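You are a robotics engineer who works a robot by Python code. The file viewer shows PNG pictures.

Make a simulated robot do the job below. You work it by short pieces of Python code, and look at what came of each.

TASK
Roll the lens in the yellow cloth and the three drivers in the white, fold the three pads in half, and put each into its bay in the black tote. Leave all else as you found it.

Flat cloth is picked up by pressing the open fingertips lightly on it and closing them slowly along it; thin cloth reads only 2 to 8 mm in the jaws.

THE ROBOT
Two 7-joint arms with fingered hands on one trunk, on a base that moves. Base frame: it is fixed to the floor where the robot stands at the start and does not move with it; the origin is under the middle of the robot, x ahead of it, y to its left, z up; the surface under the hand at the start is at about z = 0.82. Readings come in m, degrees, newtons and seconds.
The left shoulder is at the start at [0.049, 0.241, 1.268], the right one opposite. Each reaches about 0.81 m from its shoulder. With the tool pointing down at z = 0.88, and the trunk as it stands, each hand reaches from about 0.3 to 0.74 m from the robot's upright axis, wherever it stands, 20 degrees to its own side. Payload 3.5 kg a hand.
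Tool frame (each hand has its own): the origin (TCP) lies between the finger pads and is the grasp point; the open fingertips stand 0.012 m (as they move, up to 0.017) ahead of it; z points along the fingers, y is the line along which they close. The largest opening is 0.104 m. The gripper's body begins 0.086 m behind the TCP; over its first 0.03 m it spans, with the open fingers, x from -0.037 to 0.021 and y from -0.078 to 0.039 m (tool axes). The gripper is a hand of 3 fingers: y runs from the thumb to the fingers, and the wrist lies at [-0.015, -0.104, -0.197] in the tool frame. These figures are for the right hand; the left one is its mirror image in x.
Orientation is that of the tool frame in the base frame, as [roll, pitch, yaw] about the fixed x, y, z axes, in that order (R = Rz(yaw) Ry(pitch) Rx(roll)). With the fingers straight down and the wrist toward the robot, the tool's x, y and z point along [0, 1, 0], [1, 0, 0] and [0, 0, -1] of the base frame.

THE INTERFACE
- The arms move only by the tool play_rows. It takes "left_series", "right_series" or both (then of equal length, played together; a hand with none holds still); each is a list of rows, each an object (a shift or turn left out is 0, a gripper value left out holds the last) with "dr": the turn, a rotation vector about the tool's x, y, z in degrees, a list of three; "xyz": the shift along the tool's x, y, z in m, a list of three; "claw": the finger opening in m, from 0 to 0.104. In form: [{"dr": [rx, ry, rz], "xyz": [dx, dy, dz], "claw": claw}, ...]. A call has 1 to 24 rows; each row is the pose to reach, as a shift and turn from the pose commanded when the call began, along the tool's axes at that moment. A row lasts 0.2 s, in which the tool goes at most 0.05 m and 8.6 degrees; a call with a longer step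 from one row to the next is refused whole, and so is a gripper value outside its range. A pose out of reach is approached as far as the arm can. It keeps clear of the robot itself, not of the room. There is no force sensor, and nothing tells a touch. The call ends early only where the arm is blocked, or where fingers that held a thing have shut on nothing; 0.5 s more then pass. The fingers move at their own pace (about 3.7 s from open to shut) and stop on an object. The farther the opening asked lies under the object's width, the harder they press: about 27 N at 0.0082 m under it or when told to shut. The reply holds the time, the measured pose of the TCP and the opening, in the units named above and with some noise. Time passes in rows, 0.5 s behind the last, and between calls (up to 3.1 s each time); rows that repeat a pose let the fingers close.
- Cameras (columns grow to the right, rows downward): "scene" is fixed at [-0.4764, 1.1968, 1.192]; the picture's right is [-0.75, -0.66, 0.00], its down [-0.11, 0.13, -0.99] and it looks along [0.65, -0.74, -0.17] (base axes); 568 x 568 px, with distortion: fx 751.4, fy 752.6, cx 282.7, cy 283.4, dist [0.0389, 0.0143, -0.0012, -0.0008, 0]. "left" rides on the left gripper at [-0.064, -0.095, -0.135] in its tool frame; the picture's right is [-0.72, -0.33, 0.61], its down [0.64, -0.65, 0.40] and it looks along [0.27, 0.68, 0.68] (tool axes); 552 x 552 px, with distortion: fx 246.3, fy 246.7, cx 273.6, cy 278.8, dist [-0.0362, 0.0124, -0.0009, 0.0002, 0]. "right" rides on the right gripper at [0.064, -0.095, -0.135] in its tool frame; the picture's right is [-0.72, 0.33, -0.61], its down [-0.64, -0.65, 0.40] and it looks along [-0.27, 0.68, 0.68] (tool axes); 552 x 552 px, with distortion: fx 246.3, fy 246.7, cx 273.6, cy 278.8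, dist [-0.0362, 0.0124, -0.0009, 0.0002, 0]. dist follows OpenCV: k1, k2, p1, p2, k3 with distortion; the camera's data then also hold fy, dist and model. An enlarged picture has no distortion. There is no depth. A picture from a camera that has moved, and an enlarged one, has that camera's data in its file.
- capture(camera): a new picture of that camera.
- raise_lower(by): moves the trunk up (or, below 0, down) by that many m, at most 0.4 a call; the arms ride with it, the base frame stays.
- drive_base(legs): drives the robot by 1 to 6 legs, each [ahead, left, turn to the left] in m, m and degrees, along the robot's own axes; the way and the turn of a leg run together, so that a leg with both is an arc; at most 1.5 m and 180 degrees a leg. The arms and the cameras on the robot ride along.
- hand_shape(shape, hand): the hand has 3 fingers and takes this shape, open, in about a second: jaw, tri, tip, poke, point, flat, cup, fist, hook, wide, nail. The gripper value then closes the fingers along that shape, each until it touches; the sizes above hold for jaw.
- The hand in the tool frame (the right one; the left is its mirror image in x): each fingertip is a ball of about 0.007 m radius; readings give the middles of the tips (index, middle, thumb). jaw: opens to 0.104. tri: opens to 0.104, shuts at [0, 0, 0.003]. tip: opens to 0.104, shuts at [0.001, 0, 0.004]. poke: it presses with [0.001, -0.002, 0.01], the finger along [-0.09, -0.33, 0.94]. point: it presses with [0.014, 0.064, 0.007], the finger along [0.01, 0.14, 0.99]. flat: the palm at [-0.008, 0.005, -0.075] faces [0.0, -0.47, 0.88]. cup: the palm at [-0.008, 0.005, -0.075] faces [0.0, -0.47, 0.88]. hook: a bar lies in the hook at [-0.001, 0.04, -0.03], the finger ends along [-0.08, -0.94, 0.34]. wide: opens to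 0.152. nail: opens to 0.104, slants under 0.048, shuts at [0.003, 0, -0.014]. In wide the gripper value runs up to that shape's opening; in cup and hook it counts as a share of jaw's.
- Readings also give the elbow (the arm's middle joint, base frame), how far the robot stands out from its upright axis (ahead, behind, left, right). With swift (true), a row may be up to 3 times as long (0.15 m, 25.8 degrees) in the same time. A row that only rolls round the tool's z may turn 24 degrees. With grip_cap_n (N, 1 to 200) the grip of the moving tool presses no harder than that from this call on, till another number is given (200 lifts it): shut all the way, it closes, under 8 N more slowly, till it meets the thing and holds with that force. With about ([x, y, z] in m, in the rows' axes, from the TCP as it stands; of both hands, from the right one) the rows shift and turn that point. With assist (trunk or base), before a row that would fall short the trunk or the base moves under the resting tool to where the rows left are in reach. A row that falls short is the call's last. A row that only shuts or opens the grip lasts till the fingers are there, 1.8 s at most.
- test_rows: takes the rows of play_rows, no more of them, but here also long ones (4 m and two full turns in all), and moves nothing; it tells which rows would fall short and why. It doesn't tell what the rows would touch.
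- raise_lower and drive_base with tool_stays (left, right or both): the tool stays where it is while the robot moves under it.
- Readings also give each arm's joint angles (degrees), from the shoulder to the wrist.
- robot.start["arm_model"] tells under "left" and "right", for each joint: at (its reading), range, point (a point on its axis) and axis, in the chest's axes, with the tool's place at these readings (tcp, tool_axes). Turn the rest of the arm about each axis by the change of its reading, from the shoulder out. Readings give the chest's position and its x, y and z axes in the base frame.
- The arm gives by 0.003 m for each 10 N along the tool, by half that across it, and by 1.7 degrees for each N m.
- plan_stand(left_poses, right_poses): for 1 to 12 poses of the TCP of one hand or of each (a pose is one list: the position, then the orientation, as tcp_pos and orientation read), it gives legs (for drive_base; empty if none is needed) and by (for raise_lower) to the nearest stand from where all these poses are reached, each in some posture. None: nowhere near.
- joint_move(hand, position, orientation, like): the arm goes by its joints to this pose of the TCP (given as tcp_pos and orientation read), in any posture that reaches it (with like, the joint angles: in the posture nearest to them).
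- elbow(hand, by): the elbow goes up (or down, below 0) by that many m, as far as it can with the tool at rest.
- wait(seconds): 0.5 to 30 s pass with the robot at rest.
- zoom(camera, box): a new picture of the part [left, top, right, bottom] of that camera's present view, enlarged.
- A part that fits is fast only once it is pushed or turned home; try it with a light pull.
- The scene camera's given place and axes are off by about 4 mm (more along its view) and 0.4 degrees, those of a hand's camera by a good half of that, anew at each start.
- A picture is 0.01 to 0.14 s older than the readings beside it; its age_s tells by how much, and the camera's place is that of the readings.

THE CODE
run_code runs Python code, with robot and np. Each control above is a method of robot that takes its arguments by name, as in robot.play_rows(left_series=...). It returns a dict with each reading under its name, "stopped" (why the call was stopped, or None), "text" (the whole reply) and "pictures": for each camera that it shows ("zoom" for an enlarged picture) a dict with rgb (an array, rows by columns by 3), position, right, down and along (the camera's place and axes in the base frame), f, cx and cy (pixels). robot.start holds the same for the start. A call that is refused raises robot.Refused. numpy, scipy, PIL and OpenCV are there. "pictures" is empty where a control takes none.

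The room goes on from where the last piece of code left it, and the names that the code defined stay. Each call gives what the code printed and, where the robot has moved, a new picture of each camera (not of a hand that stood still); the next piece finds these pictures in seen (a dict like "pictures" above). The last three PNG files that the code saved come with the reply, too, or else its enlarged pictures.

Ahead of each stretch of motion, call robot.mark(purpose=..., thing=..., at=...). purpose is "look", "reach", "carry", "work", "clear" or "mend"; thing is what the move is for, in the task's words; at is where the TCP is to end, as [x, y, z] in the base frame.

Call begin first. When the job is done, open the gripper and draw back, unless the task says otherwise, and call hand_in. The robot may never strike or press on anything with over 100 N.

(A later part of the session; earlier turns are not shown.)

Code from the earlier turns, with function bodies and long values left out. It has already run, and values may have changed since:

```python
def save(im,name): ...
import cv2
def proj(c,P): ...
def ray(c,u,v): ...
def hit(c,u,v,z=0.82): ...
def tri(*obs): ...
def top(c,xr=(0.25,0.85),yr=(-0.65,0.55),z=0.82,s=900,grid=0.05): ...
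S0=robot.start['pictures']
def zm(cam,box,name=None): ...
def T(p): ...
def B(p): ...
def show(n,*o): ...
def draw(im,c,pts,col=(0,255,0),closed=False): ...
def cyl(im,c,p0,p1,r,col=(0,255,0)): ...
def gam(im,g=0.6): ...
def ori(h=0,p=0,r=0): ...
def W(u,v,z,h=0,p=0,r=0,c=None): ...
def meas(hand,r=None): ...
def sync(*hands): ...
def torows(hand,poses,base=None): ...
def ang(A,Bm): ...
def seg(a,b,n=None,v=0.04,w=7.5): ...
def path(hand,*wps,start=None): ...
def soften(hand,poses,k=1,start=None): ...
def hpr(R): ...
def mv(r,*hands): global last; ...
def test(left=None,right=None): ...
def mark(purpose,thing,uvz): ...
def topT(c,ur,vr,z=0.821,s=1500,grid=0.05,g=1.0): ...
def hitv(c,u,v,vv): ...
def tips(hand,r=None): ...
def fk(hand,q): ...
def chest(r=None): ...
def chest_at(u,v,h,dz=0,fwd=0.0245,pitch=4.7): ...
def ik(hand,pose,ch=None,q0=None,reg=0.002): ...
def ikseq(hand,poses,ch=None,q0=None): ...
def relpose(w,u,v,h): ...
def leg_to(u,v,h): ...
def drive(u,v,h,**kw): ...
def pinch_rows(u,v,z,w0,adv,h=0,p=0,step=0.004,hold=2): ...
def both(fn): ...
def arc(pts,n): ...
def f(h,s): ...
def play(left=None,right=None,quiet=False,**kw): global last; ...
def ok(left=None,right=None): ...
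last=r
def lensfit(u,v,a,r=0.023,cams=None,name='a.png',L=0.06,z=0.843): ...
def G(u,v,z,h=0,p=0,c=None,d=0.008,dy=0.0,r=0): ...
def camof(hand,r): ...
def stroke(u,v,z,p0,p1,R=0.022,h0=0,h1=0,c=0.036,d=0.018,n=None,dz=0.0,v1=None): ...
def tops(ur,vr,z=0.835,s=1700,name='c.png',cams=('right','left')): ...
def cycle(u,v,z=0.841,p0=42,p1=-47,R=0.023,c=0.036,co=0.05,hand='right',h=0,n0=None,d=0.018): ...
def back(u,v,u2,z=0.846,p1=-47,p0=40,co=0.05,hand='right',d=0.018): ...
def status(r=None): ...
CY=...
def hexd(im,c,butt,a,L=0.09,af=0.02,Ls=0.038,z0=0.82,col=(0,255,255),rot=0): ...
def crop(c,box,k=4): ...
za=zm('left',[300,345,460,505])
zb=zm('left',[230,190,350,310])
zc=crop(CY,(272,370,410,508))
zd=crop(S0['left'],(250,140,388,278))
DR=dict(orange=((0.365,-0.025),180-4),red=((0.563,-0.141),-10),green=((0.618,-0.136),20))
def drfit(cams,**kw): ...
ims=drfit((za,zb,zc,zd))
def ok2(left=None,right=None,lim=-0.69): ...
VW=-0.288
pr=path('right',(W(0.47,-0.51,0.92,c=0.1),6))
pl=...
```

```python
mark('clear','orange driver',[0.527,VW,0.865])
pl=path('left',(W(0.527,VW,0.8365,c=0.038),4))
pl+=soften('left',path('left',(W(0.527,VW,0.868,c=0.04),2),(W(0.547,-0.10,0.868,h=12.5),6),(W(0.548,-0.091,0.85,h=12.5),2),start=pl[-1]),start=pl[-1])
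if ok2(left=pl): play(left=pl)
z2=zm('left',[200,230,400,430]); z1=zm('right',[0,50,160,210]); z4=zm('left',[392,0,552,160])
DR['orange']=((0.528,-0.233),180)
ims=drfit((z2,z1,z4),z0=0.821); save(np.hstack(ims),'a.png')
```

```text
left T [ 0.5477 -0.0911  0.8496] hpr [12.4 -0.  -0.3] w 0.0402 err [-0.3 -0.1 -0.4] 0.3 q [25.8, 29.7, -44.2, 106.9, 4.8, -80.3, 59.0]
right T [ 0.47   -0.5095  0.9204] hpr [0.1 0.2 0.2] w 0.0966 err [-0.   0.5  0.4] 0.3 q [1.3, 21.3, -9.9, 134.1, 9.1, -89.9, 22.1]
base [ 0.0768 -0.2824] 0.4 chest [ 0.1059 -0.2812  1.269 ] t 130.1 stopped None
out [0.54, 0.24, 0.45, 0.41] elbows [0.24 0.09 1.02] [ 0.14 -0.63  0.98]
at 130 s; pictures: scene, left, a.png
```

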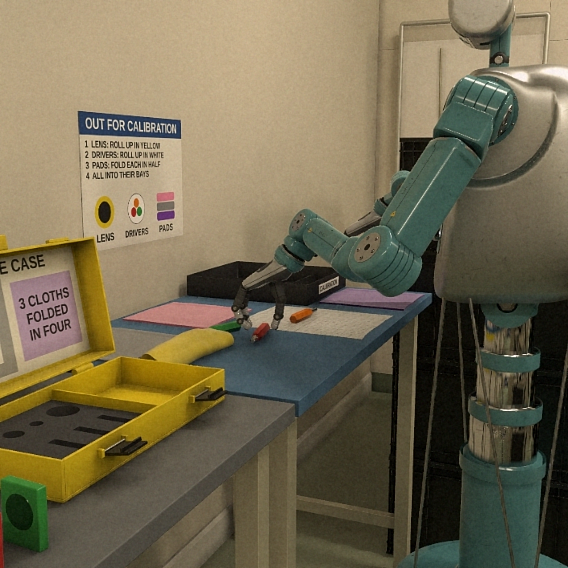

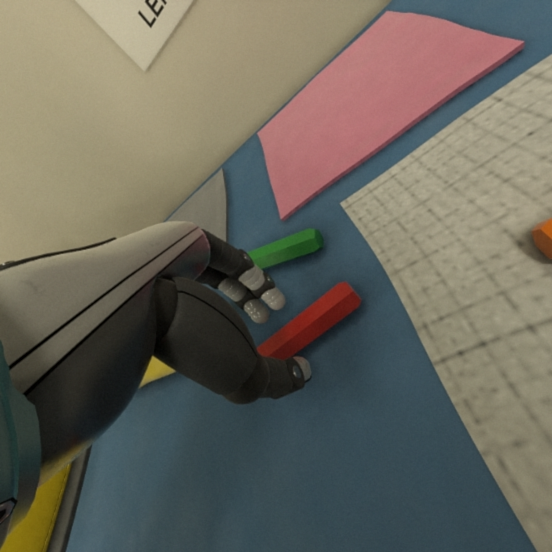

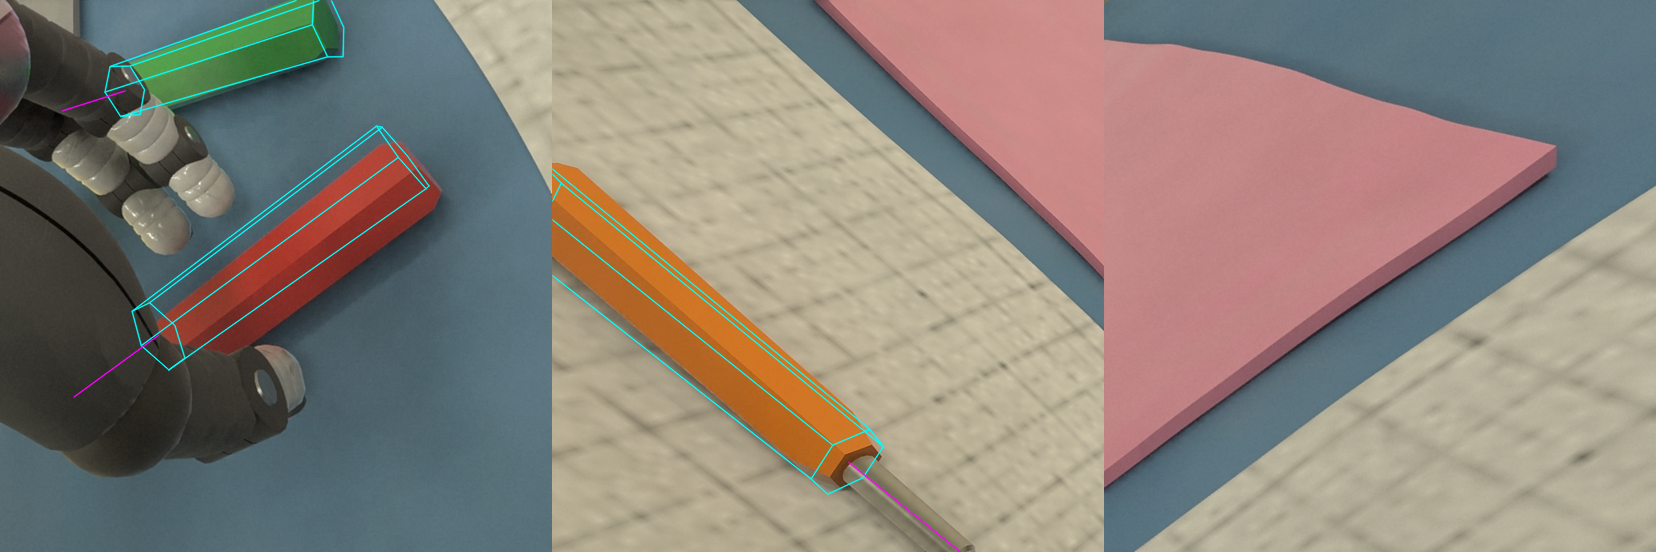

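```python
mark('reach','red driver',[0.548,-0.091,0.8335])
pl=path('left',(W(0.548,-0.091,0.8335,h=12.5,c=0.036),2))+[W(0.548,-0.091,0.8335,h=12.5,c=0.012)]*4
play(left=pl)
if 0.015<last['left_gripper_width']<0.026:
    mark('carry','red driver',[0.478,VW,0.837])
    pl=soften('left',path('left',(W(0.545,-0.097,0.865,h=12),2),(W(0.478,VW+0.012,0.865),6),(W(0.478,VW,0.846),2),(W(0.478,VW,0.837),2)))
    if ok2(left=pl): play(left=pl)
print(T(tips('left')))
z2=zm('left',[200,200,420,420],'b.png'); z3=zm('scene',[270,270,370,370],'a.png')
```

```text
left T [ 0.5481 -0.0909  0.8339] hpr [12.4  0.1 -0.3] w 0.0211 err [0.1 0.1 0.4] 0.3 q [24.9, 29.1, -44.6, 104.4, 3.5, -77.5, 59.4]
right T [ 0.4699 -0.5096  0.9204] hpr [0.1 0.2 0.2] w 0.0966 err [-0.1  0.4  0.4] 0.3 q [1.3, 21.3, -9.9, 134.0, 9.1, -89.9, 22.1]
base [ 0.0768 -0.2824] 0.4 chest [ 0.1059 -0.2813  1.269 ] t 132.2 stopped None
out [0.53, 0.24, 0.44, 0.41] elbows [0.24 0.09 1.02] [ 0.14 -0.63  0.98]
left T [ 0.478  -0.2883  0.8383] hpr [ 0.2  0.1 -0.2] w 0.019 err [-0.  -0.3  1.3] 0.3 q [26.5, 7.2, -62.2, 101.2, -10.0, -87.3, 62.2]
right T [ 0.4699 -0.5094  0.9205] hpr [0.1 0.2 0.2] w 0.0966 err [-0.1  0.6  0.5] 0.3 q [1.2, 21.3, -9.9, 134.0, 9.0, -89.8, 22.1]
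base [ 0.0768 -0.2824] 0.4 chest [ 0.1057 -0.2811  1.2693] t 135.1 stopped None
out [0.47, 0.24, 0.32, 0.41] elbows [ 0.25 -0.03  0.99] [ 0.14 -0.63  0.98]
[[ 0.493  -0.2944  0.8335]
 [ 0.4943 -0.2771  0.834 ]
 [ 0.4626 -0.2888  0.8363]]
at 135 s; pictures: scene, left, b.png, a.png
```

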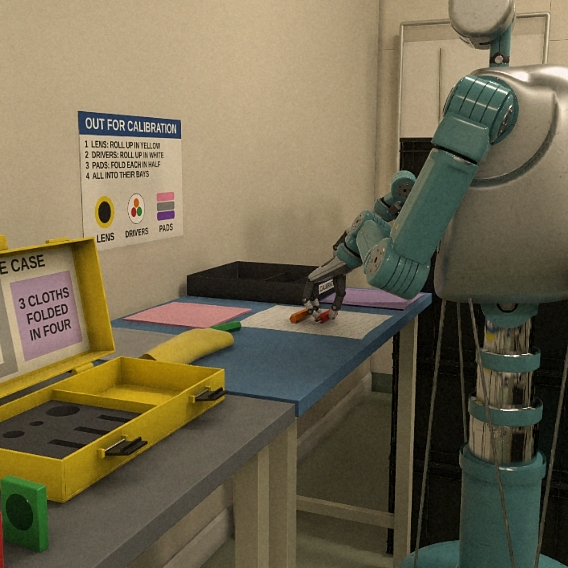

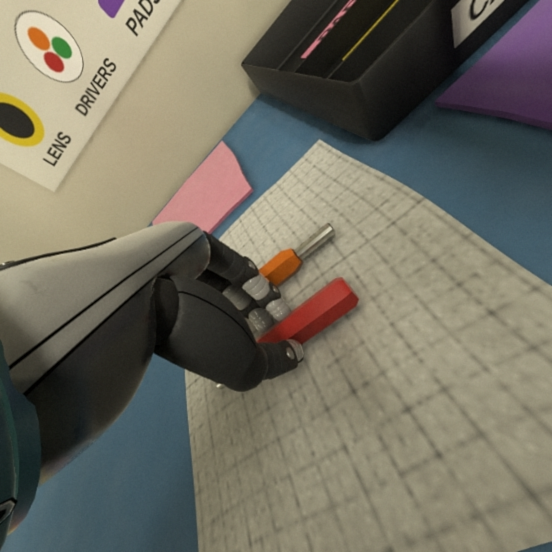

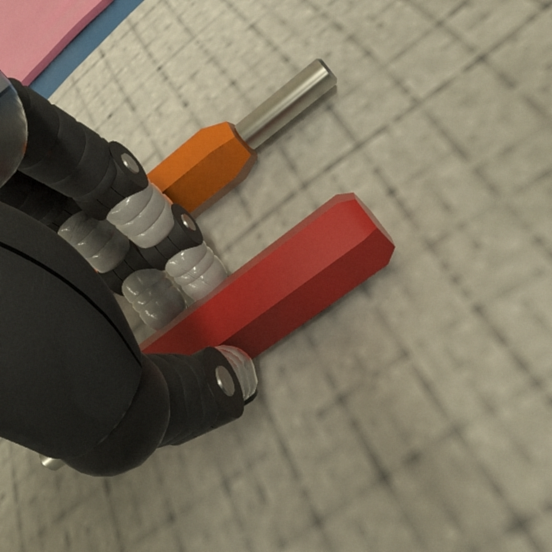

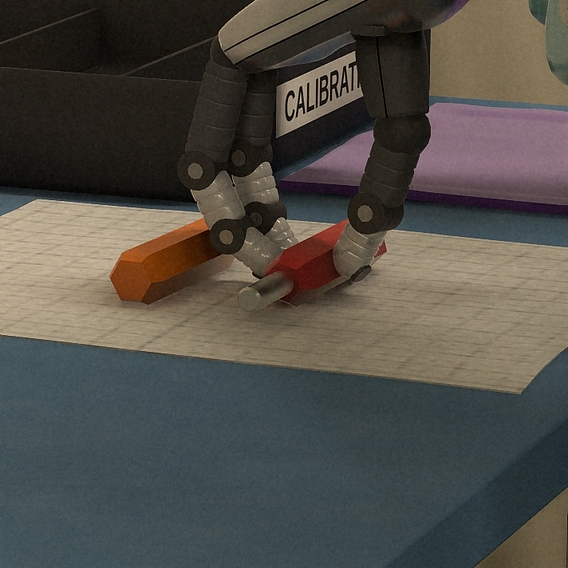

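```python
def TH_(u,v,z,p,w,h=0,r=0): return G(u,v,z,h=h,p=p,c=w,d=0.0035,dy=-(w/2+0.0075),r=r)
mark('work','red driver',[0.508,VW,0.85])
pl=path('left',(TH_(0.447,VW,0.834,0,0.04),4),(TH_(0.452,VW,0.833,30,0.04),4),(TH_(0.4865,VW,0.8325,30,0.04),6))
if ok2(left=pl): play(left=pl)
print(T(tips('left')))
z2=zm('left',[200,200,420,420],'b.png'); z3=zm('scene',[270,270,370,370],'a.png')
```

```text
left T [ 0.509  -0.2879  0.8496] hpr [ 0.1 29.8  0.1] w 0.041 err [0.4 0.1 0.3] 0.2 q [24.1, 11.0, -74.1, 97.3, -43.8, -75.6, 81.4]
right T [ 0.4699 -0.5096  0.9204] hpr [0.1 0.2 0.2] w 0.0966 err [-0.1  0.4  0.4] 0.3 q [1.2, 21.3, -9.9, 134.0, 9.0, -89.8, 22.1]
base [ 0.0768 -0.2824] 0.4 chest [ 0.1059 -0.2812  1.2692] t 139.3 stopped None
out [0.47, 0.24, 0.33, 0.41] elbows [ 0.23 -0.01  0.99] [ 0.14 -0.63  0.98]
[[ 0.5342 -0.2944  0.859 ]
 [ 0.5338 -0.2768  0.8594]
 [ 0.4861 -0.2878  0.8329]]
at 139 s; pictures: scene, left, b.png, a.png
```

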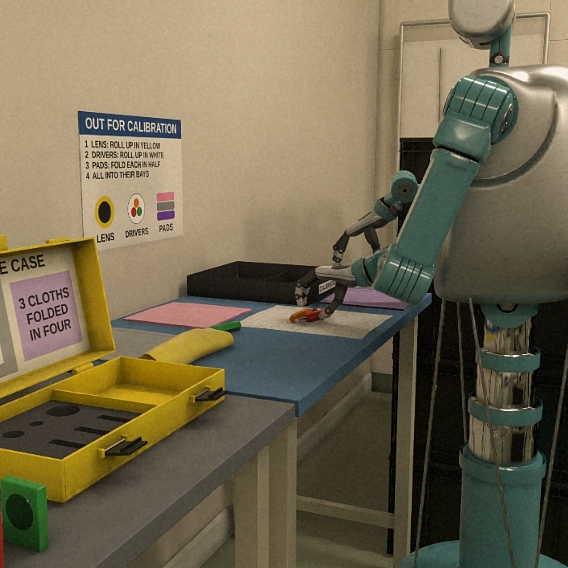

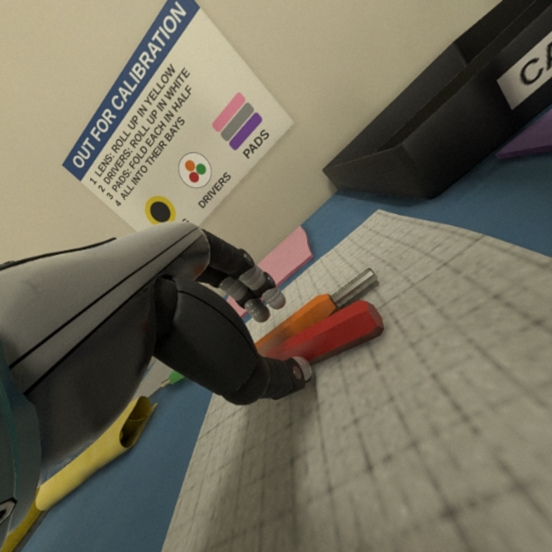

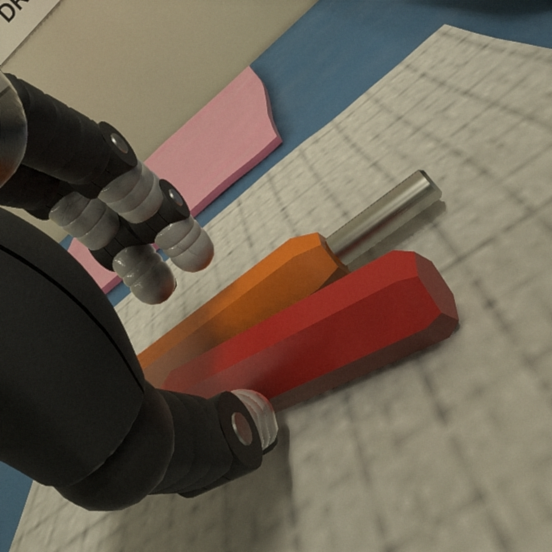

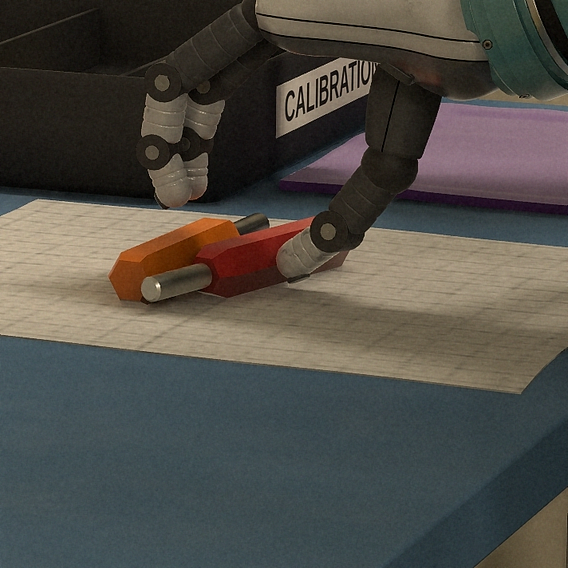

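```python
z1=zm('right',[0,40,160,200])
DR=dict(orange=((0.531,-0.233),182),red=((0.493,-0.342),12))
ims=drfit((z2,z1,z3),z0=0.822); save(np.hstack(ims),'a.png')
```

```text
at 139 s; pictures: a.png
```

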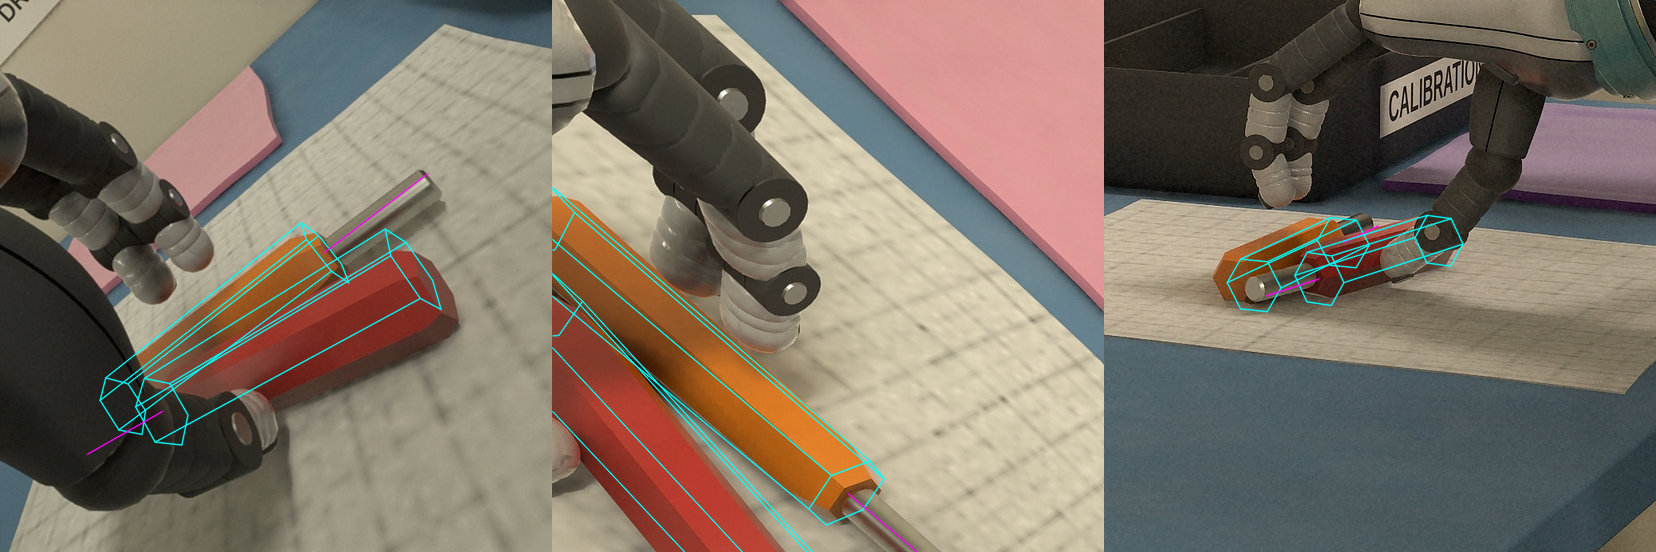

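```python
mark('work','red driver',[0.508,-0.32,0.85])
pl=path('left',(TH_(0.470,-0.315,0.8325,30,0.04),3),(TH_(0.486,-0.318,0.8325,30,0.04),4),(TH_(0.486,-0.318,0.8325,30,0.04),1))
play(left=pl,quiet=True)
z2=zm('left',[200,200,420,420])
mark('reach','green driver',[0.637,-0.083,0.852])
pl=soften('left',path('left',(TH_(0.478,-0.312,0.862,24,0.04),2),(W(0.63,-0.10,0.875,h=-19,c=0.04),7),(W(0.637,-0.083,0.852,h=-20,c=0.038),2)))
if ok2(left=pl): play(left=pl)
z1=zm('right',[0,40,160,200]);z4=zm('left',[200,230,400,430]); z3=zm('scene',[270,270,370,370])
DR=dict(orange=((0.531,-0.233),182),red=((0.504,-0.342),2),green=((0.618,-0.135),20))
ims=drfit((z2,z1,z3,z4),z0=0.822); save(np.vstack([np.hstack(ims[:2]),np.hstack(ims[2:])]),'a.png')
```

```text
left T [ 0.6369 -0.0831  0.8518] hpr [-19.9  -0.1  -0.1] w 0.0396 err [-0.1 -0.1 -0.2] 0.2 q [48.1, 35.4, -58.8, 82.5, 40.4, -50.5, 23.0]
right T [ 0.47   -0.5095  0.9204] hpr [0.1 0.1 0.2] w 0.0966 err [-0.   0.5  0.4] 0.2 q [1.3, 21.3, -9.9, 134.1, 9.1, -89.9, 22.1]
base [ 0.0768 -0.2824] 0.4 chest [ 0.106  -0.2811  1.2688] t 143.6 stopped None
out [0.63, 0.24, 0.47, 0.41] elbows [0.31 0.12 1.09] [ 0.14 -0.63  0.98]
at 144 s; pictures: scene, left, a.png
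```

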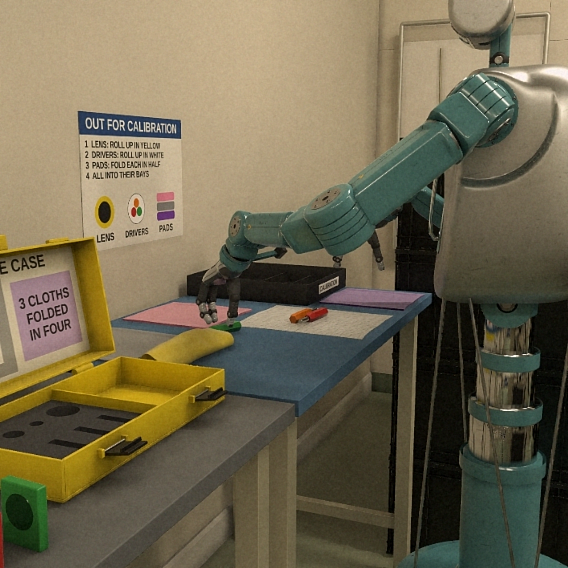

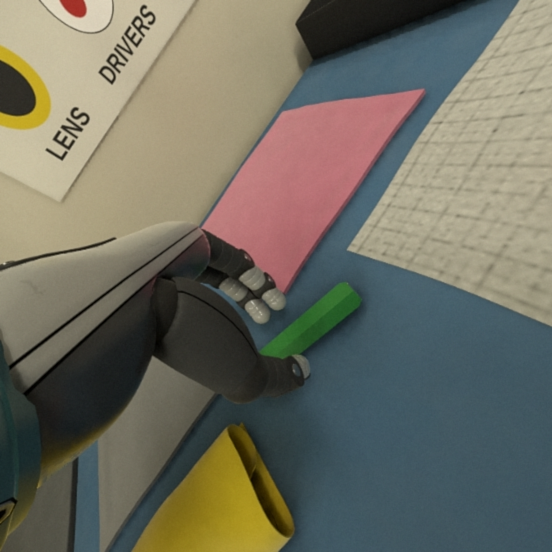

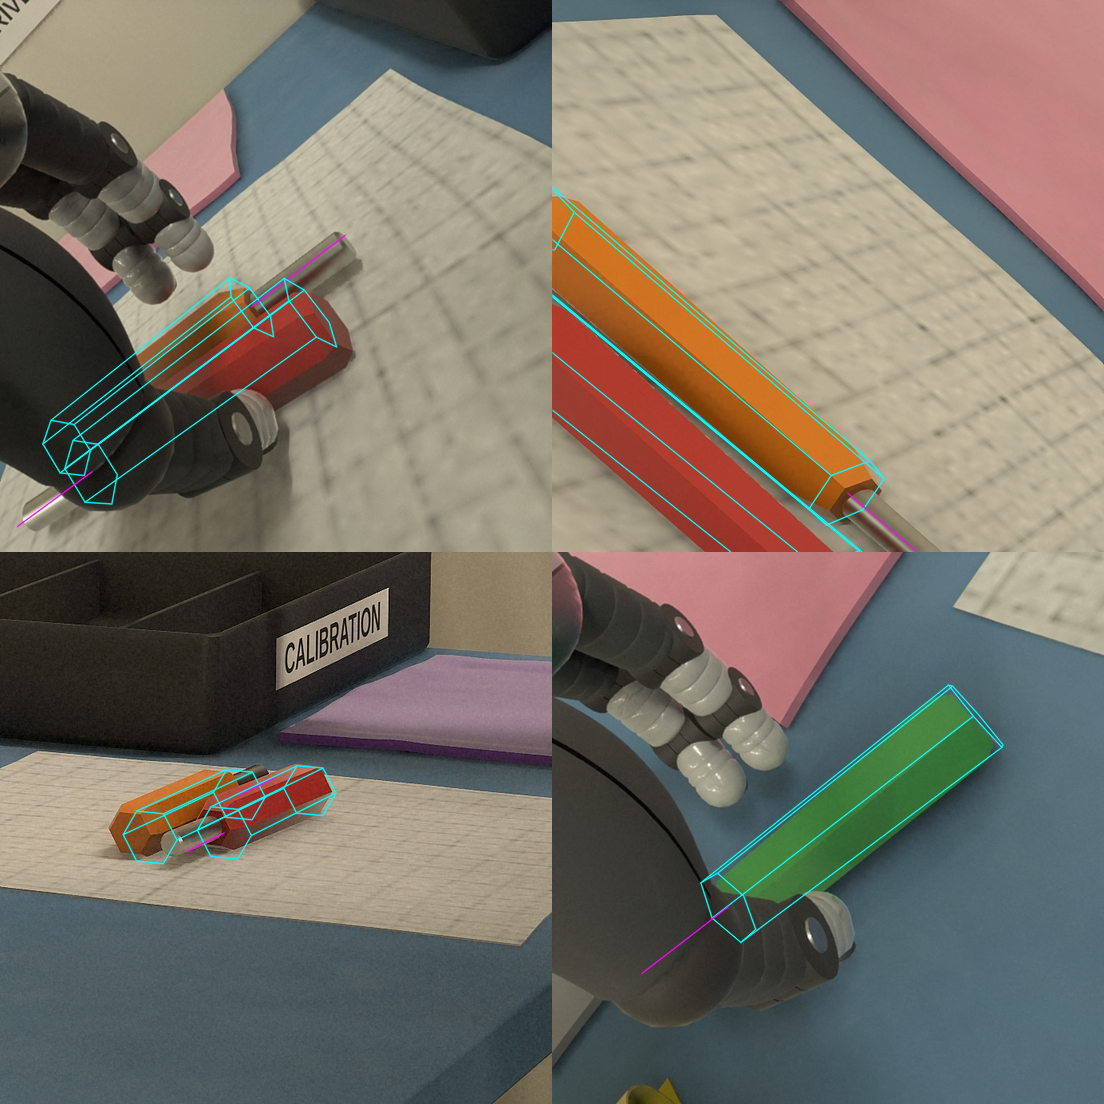

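```python
mark('reach','green driver',[0.637,-0.083,0.8335])
pl=path('left',(W(0.637,-0.083,0.8335,h=-20,c=0.035),2))+[W(0.637,-0.083,0.8335,h=-20,c=0.012)]*4
play(left=pl,quiet=True)
if 0.015<last['left_gripper_width']<0.026:
    mark('carry','green driver',[0.516,VW,0.855])
    pl=soften('left',path('left',(W(0.632,-0.09,0.872,h=-19),2),(W(0.517,VW+0.012,0.882,h=-3),7),(W(0.516,VW,0.864,h=-3),2),(W(0.516,VW,0.855,h=-3),2)))
    if ok2(left=pl): play(left=pl)
print(T(tips('left')))
z2=zm('left',[200,200,420,420],'b.png'); z3=zm('scene',[270,270,350,350],'a.png')
```

```text
left T [ 0.5158 -0.288   0.8547] hpr [-3.3 -0.1 -0.2] w 0.0182 err [-0.2  0.  -0.3] 0.4 q [39.0, 10.3, -68.0, 97.7, 2.4, -84.9, 65.2]
right T [ 0.4699 -0.5096  0.9204] hpr [0.1 0.2 0.2] w 0.0966 err [-0.1  0.4  0.4] 0.3 q [1.3, 21.3, -9.9, 134.1, 9.1, -89.9, 22.1]
base [ 0.0768 -0.2824] 0.4 chest [ 0.106  -0.2812  1.2688] t 148.8 stopped None
out [0.5, 0.24, 0.33, 0.41] elbows [ 0.3  -0.01  1.02] [ 0.14 -0.63  0.98]
[[ 0.5303 -0.2951  0.8505]
 [ 0.531  -0.2775  0.8506]
 [ 0.4986 -0.287   0.8517]]
at 149 s; pictures: scene, left, b.png, a.png
```

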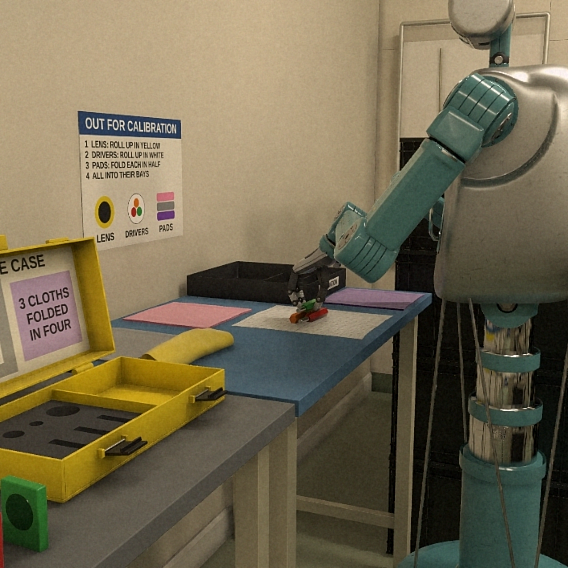

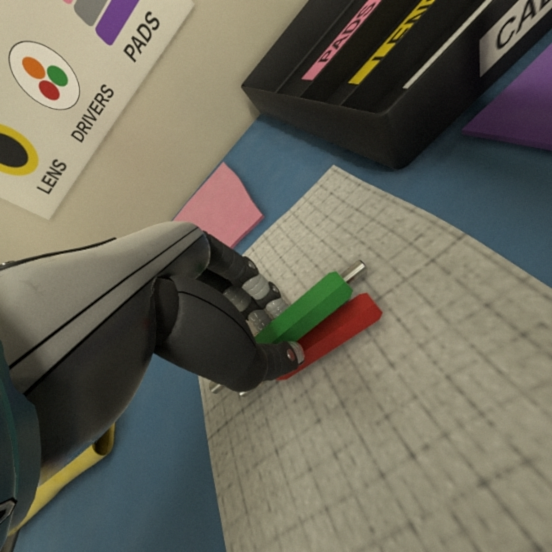

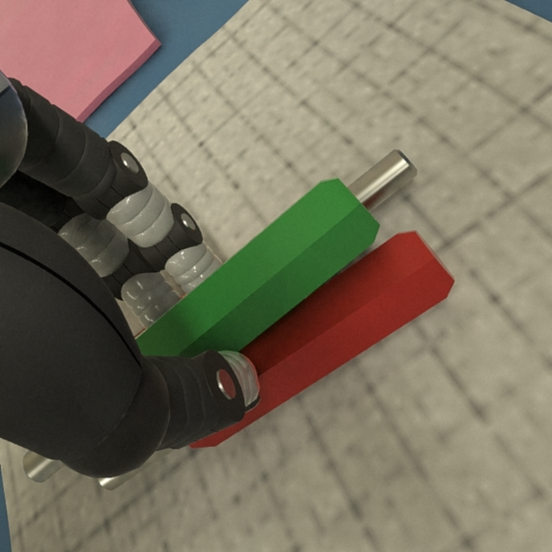

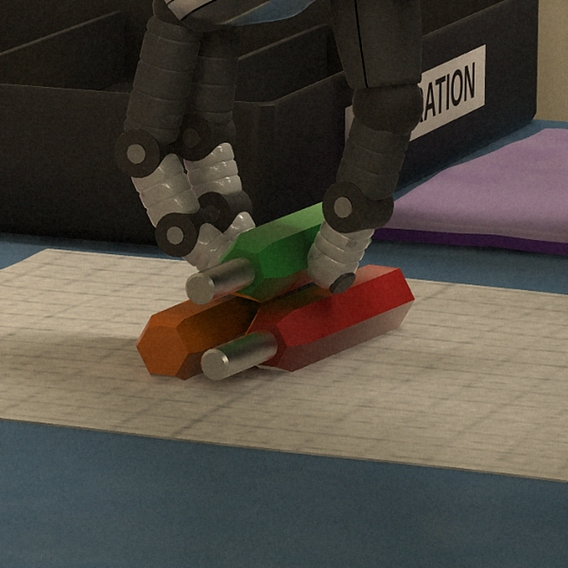

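```python
mark('carry','green driver',[0.516,VW,0.8535])
pl=path('left',(W(0.516,VW,0.8535,h=-4.5),1),(W(0.516,VW,0.8545,h=-4.5,c=0.04),4))
play(left=pl,quiet=True)
D=0.095
mark('reach','white cloth',[0.418,VW-D,0.8305])
pl=soften('left',path('left',(W(0.516,VW,0.89,h=-3,c=0.1),2),(W(0.425,VW+D,0.875,p=1,c=0.1),7),(W(0.418,VW+D,0.84,p=1,c=0.1),3),(W(0.418,VW+D,0.8305,p=1,c=0.1),2)))
pr=soften('right',path('right',(W(0.465,-0.50,0.915,c=0.1),3),(W(0.425,VW-D,0.875,p=1,c=0.1),6),(W(0.418,VW-D,0.84,p=1,c=0.1),3),(W(0.418,VW-D,0.8305,p=1,c=0.1),2)))
if ok2(left=pl,right=pr): play(left=pl,right=pr)
print(T(tips('left')),T(tips('right')))
tops((0.32,0.68),(-0.46,-0.12),z=0.822,s=1600); z3=zm('scene',[270,270,400,400],'a.png')
```

```text
left T [ 0.4182 -0.193   0.8312] hpr [ 0.2  1.  -0.1] w 0.0959 err [0.2 0.  0.7] 0.2 q [25.7, 30.3, -71.9, 121.5, -7.3, -87.4, 74.3]
right T [ 0.4182 -0.3831  0.831 ] hpr [0.1 0.8 0. ] w 0.0966 err [ 0.2 -0.1  0.5] 0.2 q [-5.6, 12.5, -35.9, 123.4, -19.4, -77.8, 38.3]
base [ 0.0768 -0.2824] 0.4 chest [ 0.1058 -0.2812  1.2687] t 154.5 stopped None
out [0.42, 0.24, 0.44, 0.36] elbows [0.23 0.09 1.01] [ 0.1  -0.57  0.97]
[[ 0.4706 -0.1988  0.8278]
 [ 0.4756 -0.1818  0.8277]
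 [ 0.3608 -0.1936  0.8282]] [[ 0.474  -0.3776  0.8279]
 [ 0.4748 -0.3941  0.8276]
 [ 0.3602 -0.3828  0.8281]]
at 155 s; pictures: scene, right, left, c.png, a.png
```

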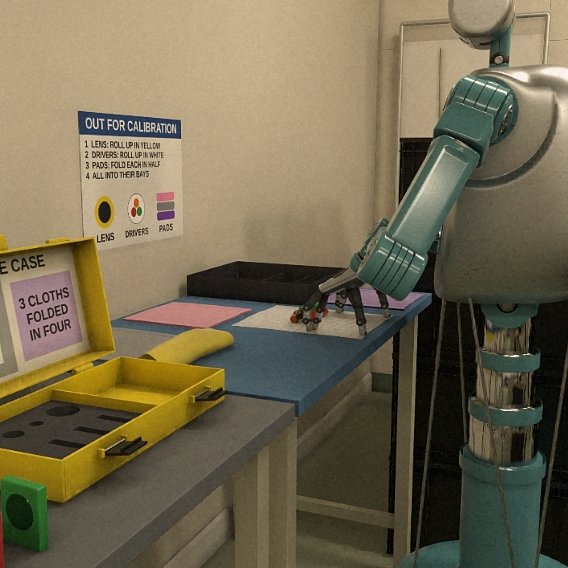

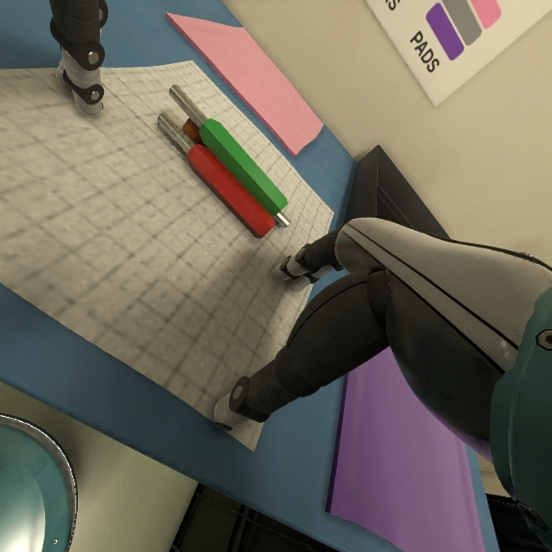

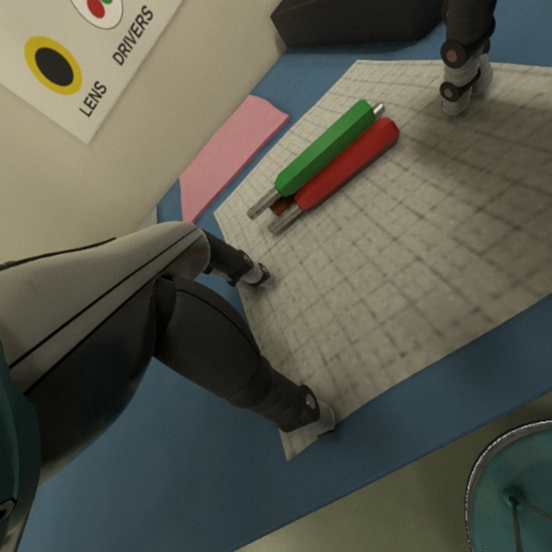

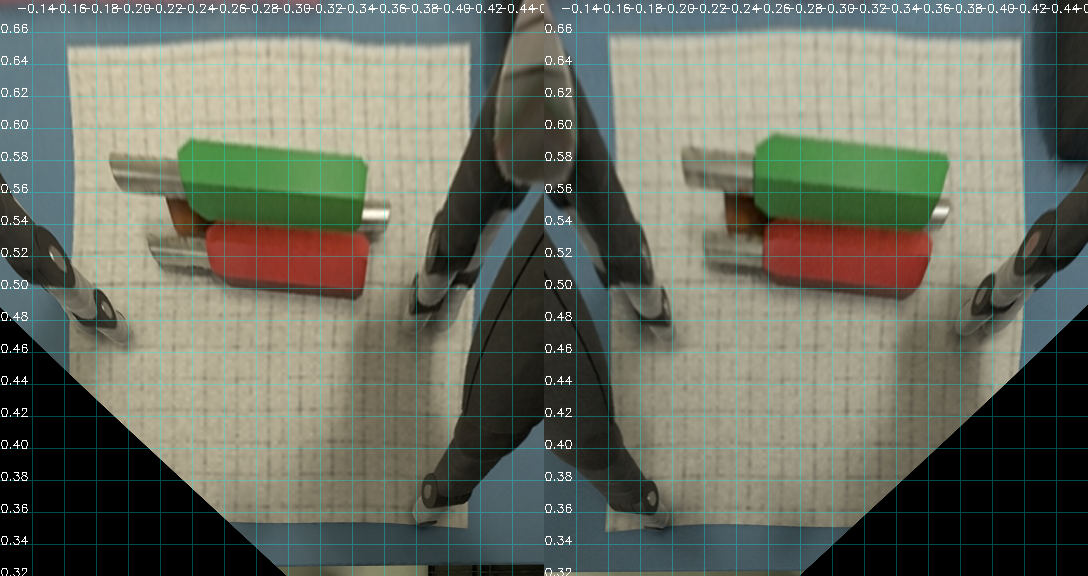

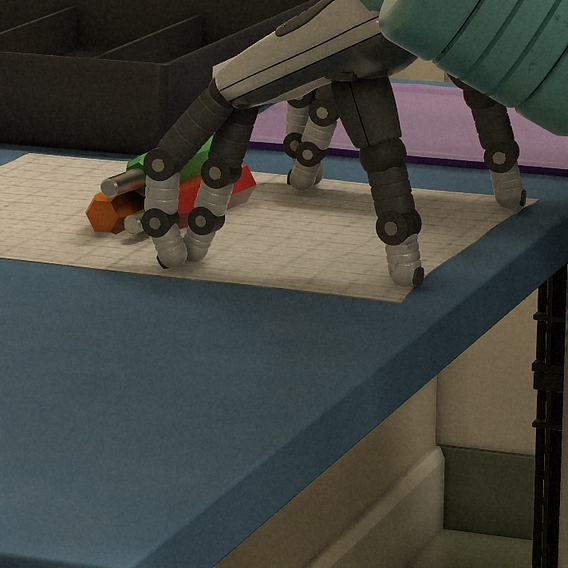

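```python
mark('work','white cloth',[0.434,VW-D,0.830])
def f(h,s):
    v=VW+s*D; n=10
    return [W(0.418+0.016*(i+1)/n,v,0.830,p=1,c=0.10-0.033*(i+1)/n) for i in range(n)]
play(**both(f),grip_cap_n=15)
print(T(tips('left')),T(tips('right')))
z3=zm('scene',[280,270,400,390]);save(gam(z3['rgb'],0.85),'a.png')
```

```text
left T [ 0.4356 -0.1933  0.8321] hpr [ 0.2  0.8 -0.2] w 0.0689 err [ 1.6 -0.3  2.1] 0.3 q [27.2, 29.6, -70.3, 119.2, -5.0, -86.2, 73.0]
right T [ 0.436  -0.3824  0.8321] hpr [0.1 0.7 0.1] w 0.0605 err [2.  0.6 2.1] 0.3 q [-2.8, 11.6, -34.9, 121.2, -17.5, -78.1, 37.2]
base [ 0.0769 -0.2825] 0.4 chest [ 0.1064 -0.2811  1.2687] t 157.0 stopped None
out [0.43, 0.24, 0.43, 0.35] elbows [0.24 0.09 1.02] [ 0.11 -0.57  0.97]
[[ 0.477  -0.1993  0.8291]
 [ 0.4765 -0.1823  0.8281]
 [ 0.3932 -0.1935  0.8287]] [[ 0.4758 -0.3765  0.8292]
 [ 0.4767 -0.3936  0.828 ]
 [ 0.401  -0.3828  0.8294]]
at 158 s; pictures: scene, right, left, a.png
```

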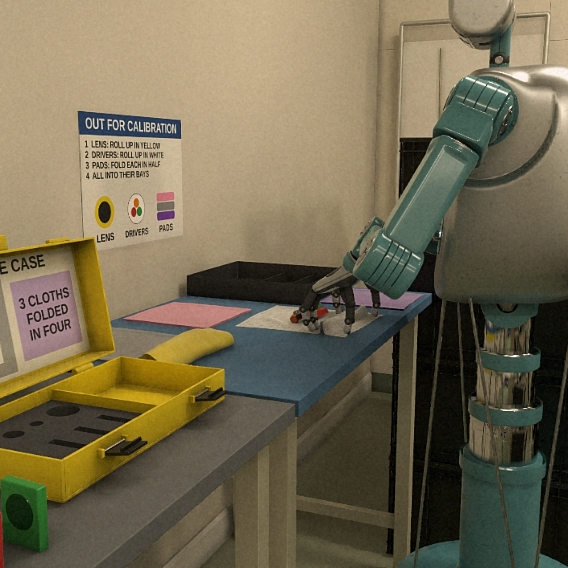

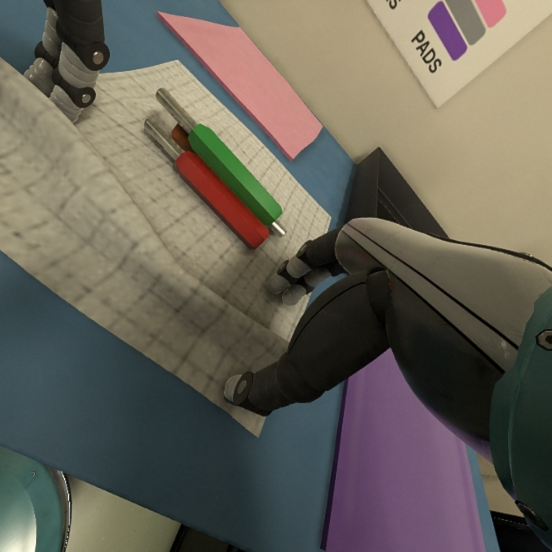

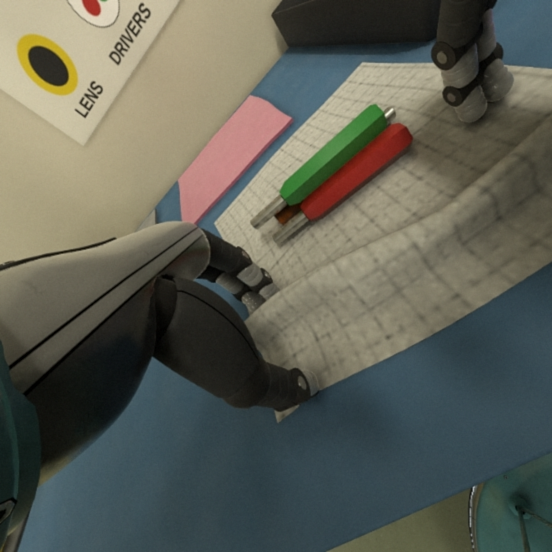

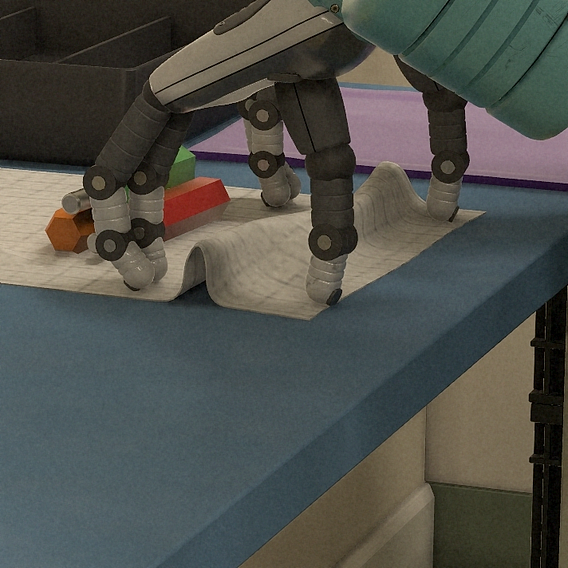

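```python
mark('work','white cloth',[0.406,VW-D,0.8335])
def f(h,s):
    v=VW+s*D; n=14; w0=0.068 if s>0 else 0.061; ut=0.394 if s>0 else 0.401
    out=[]
    for i in range(n):
        t=(i+1)/n; w=w0*(1-t)
        out.append(TH_(ut+(0.400-ut)*t,v,0.8282+0.0015*t**3,min(5,2+12*t),w))
    return out+[out[-1]]*2
play(**both(f))
print(T(tips('left')),T(tips('right')))
z3=zm('scene',[280,270,400,390]);save(gam(z3['rgb'],0.85),'a.png')
```

```text
left T [ 0.4068 -0.1932  0.8338] hpr [ 0.1  5.  -0.1] w 0.0 err [-0.3 -0.2 -0. ] 0.1 q [22.7, 31.0, -73.7, 123.6, -14.9, -87.5, 75.8]
right T [ 0.4073 -0.3829  0.8344] hpr [ 0.1  5.1 -0.1] w 0.0 err [0.1 0.1 0.6] 0.2 q [-10.0, 13.7, -37.4, 125.7, -25.4, -73.2, 40.7]
base [ 0.0767 -0.2824] 0.4 chest [ 0.1059 -0.2812  1.2686] t 161.9 stopped None
out [0.37, 0.24, 0.44, 0.36] elbows [0.21 0.09 1.01] [ 0.08 -0.58  0.97]
[[ 0.4103 -0.199   0.8303]
 [ 0.4074 -0.1829  0.83  ]
 [ 0.4017 -0.1936  0.8306]] [[ 0.4103 -0.3772  0.8307]
 [ 0.4074 -0.3937  0.8305]
 [ 0.4025 -0.3835  0.8312]]
at 163 s; pictures: scene, right, left, a.png
```

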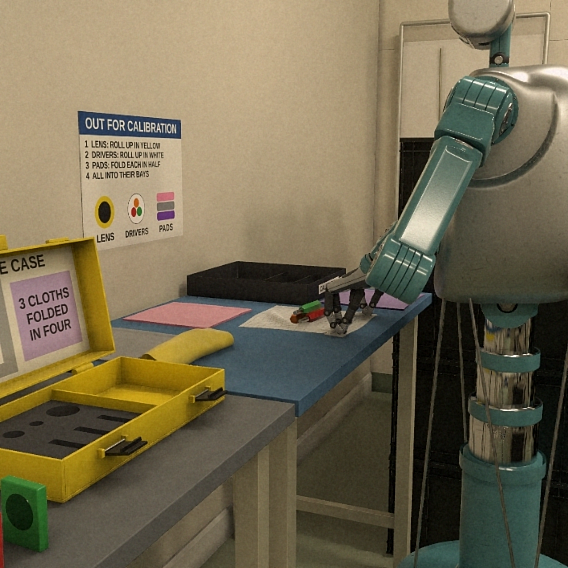

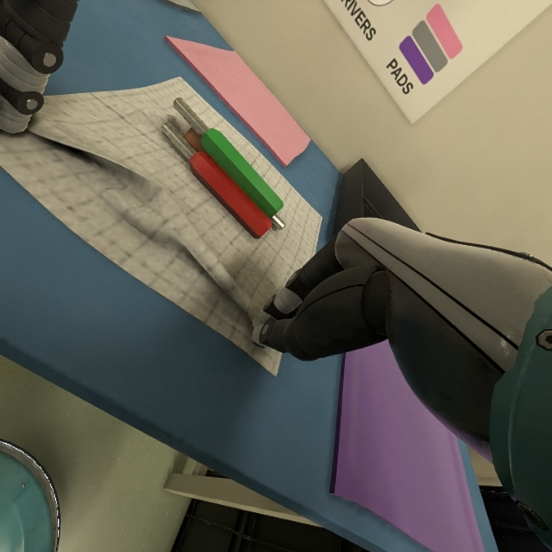

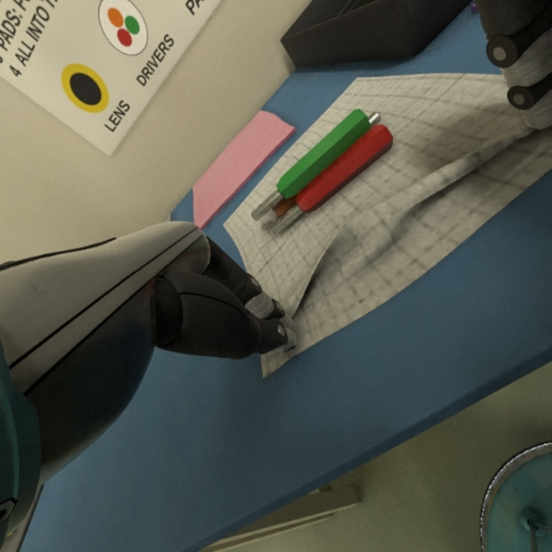

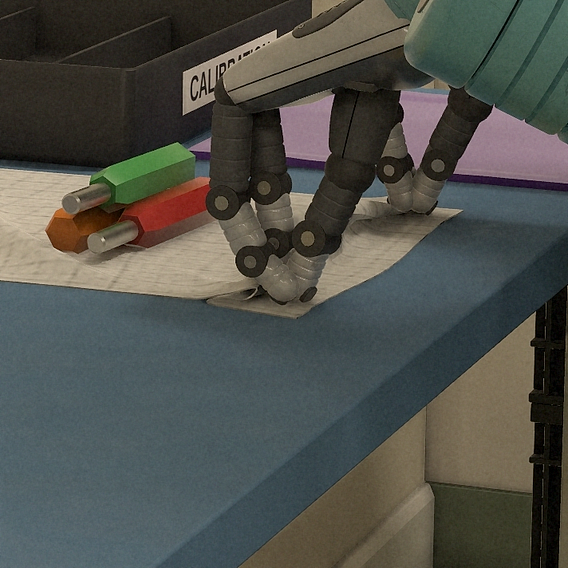

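```python
z1=zm('right',[130,200,330,400]);z2=zm('left',[220,200,420,400]);z3=zm('scene',[310,295,380,365]); z4=zm('right',[0,60,160,220])
save(np.vstack([np.hstack([gam(z1['rgb'],0.9),gam(z2['rgb'],0.9)]),np.hstack([gam(z3['rgb'],0.8)[:552,:552],gam(z4['rgb'],0.9)])]),'a.png')
tops((0.32,0.68),(-0.46,-0.12),z=0.823,s=1700)
```

```text
at 169 s; pictures: a.png, c.png
```

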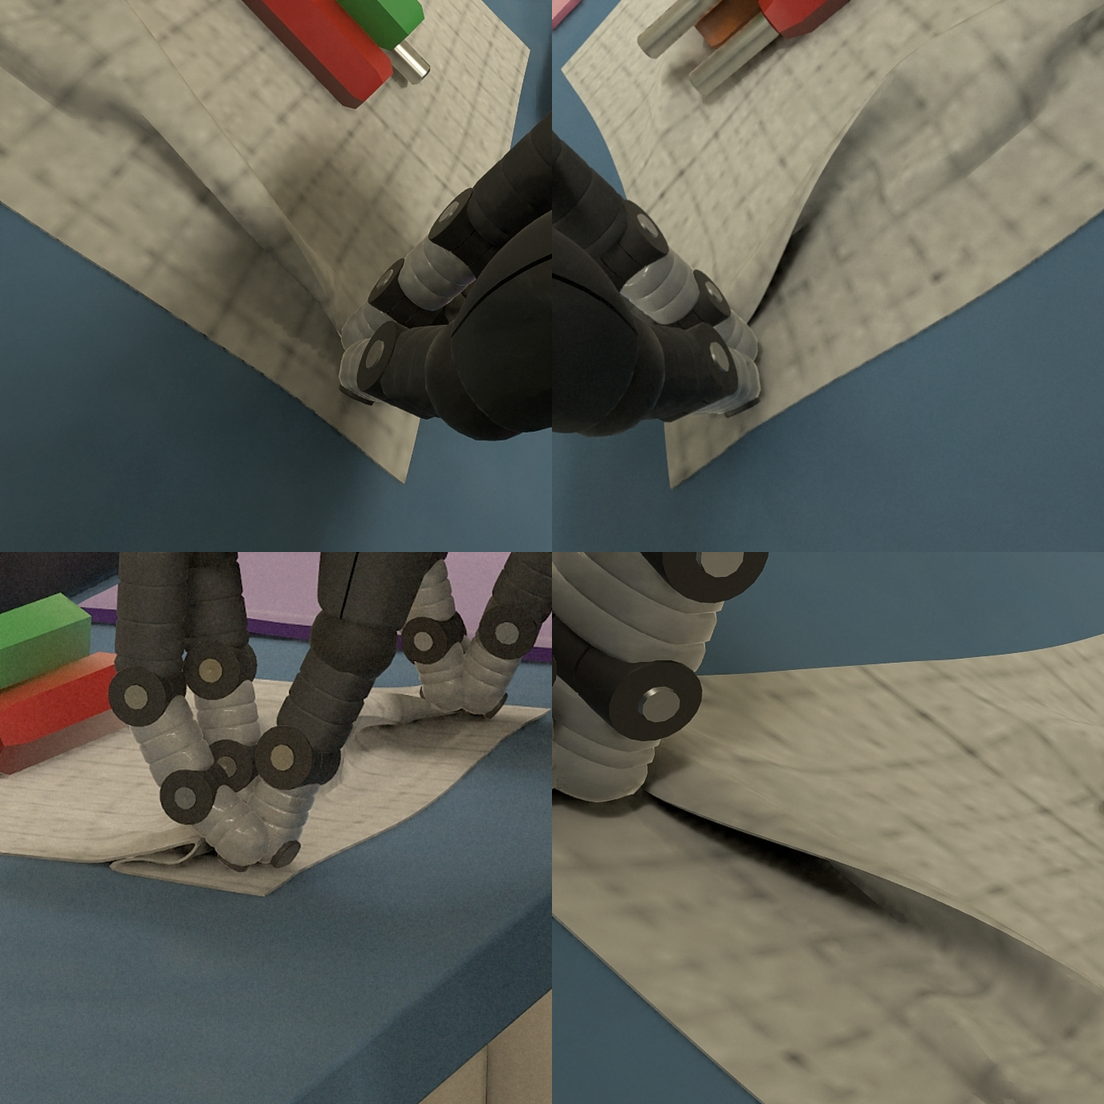

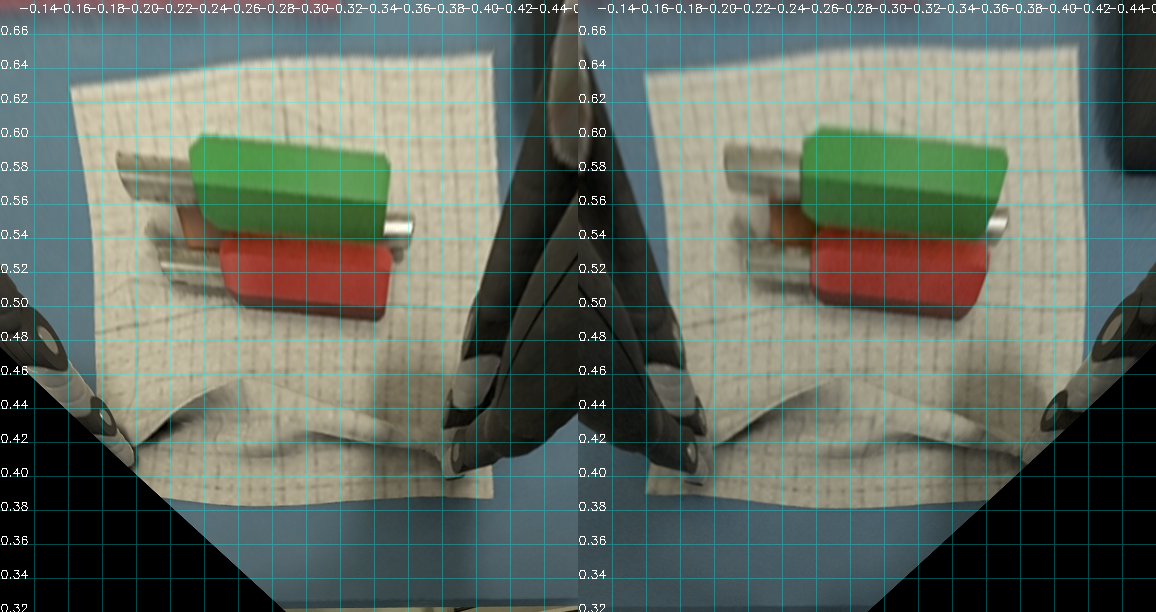

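```python
mark('mend','white cloth',[0.392,VW-D,0.831])
def f(h,s):
    v=VW+s*D; ue=0.350 if s>0 else 0.359
    return path(h,(TH_(0.398,v,0.835,8,0.066),2),(TH_(0.396,v,0.835,10,0.066),9),(TH_(0.396,v,0.827,10,0.066),2),(TH_(ue,v,0.827,10,0.066),8))
a=both(f)
if ok2(**a): play(**a)
print(T(tips('left')),T(tips('right')))
z3=zm('scene',[280,270,400,390]);save(gam(z3['rgb'],0.85),'a.png'); tops((0.32,0.68),(-0.46,-0.12),z=0.823,s=1700)
```

```text
left T [ 0.3906 -0.1937  0.8392] hpr [ 0.2  9.8 -0.3] w 0.0673 err [ 1.3 -0.7  1.7] 0.4 q [20.5, 32.0, -78.0, 126.1, -24.2, -88.4, 79.3]
right T [ 0.3991 -0.3821  0.839 ] hpr [ 0.1 10.   0. ] w 0.0666 err [0.9 0.9 1.5] 0.1 q [-13.9, 15.1, -39.1, 127.1, -32.3, -68.0, 44.4]
base [ 0.0768 -0.2824] 0.4 chest [ 0.1061 -0.2812  1.2684] t 174.8 stopped None
out [0.38, 0.24, 0.44, 0.37] elbows [0.2  0.1  1.01] [ 0.06 -0.58  0.98]
[[ 0.431  -0.199   0.8419]
 [ 0.4312 -0.1825  0.8424]
 [ 0.3513 -0.1943  0.8296]] [[ 0.4392 -0.3765  0.8413]
 [ 0.439  -0.393   0.8417]
 [ 0.3587 -0.3815  0.8294]]
at 175 s; pictures: scene, right, left, a.png, c.png
```

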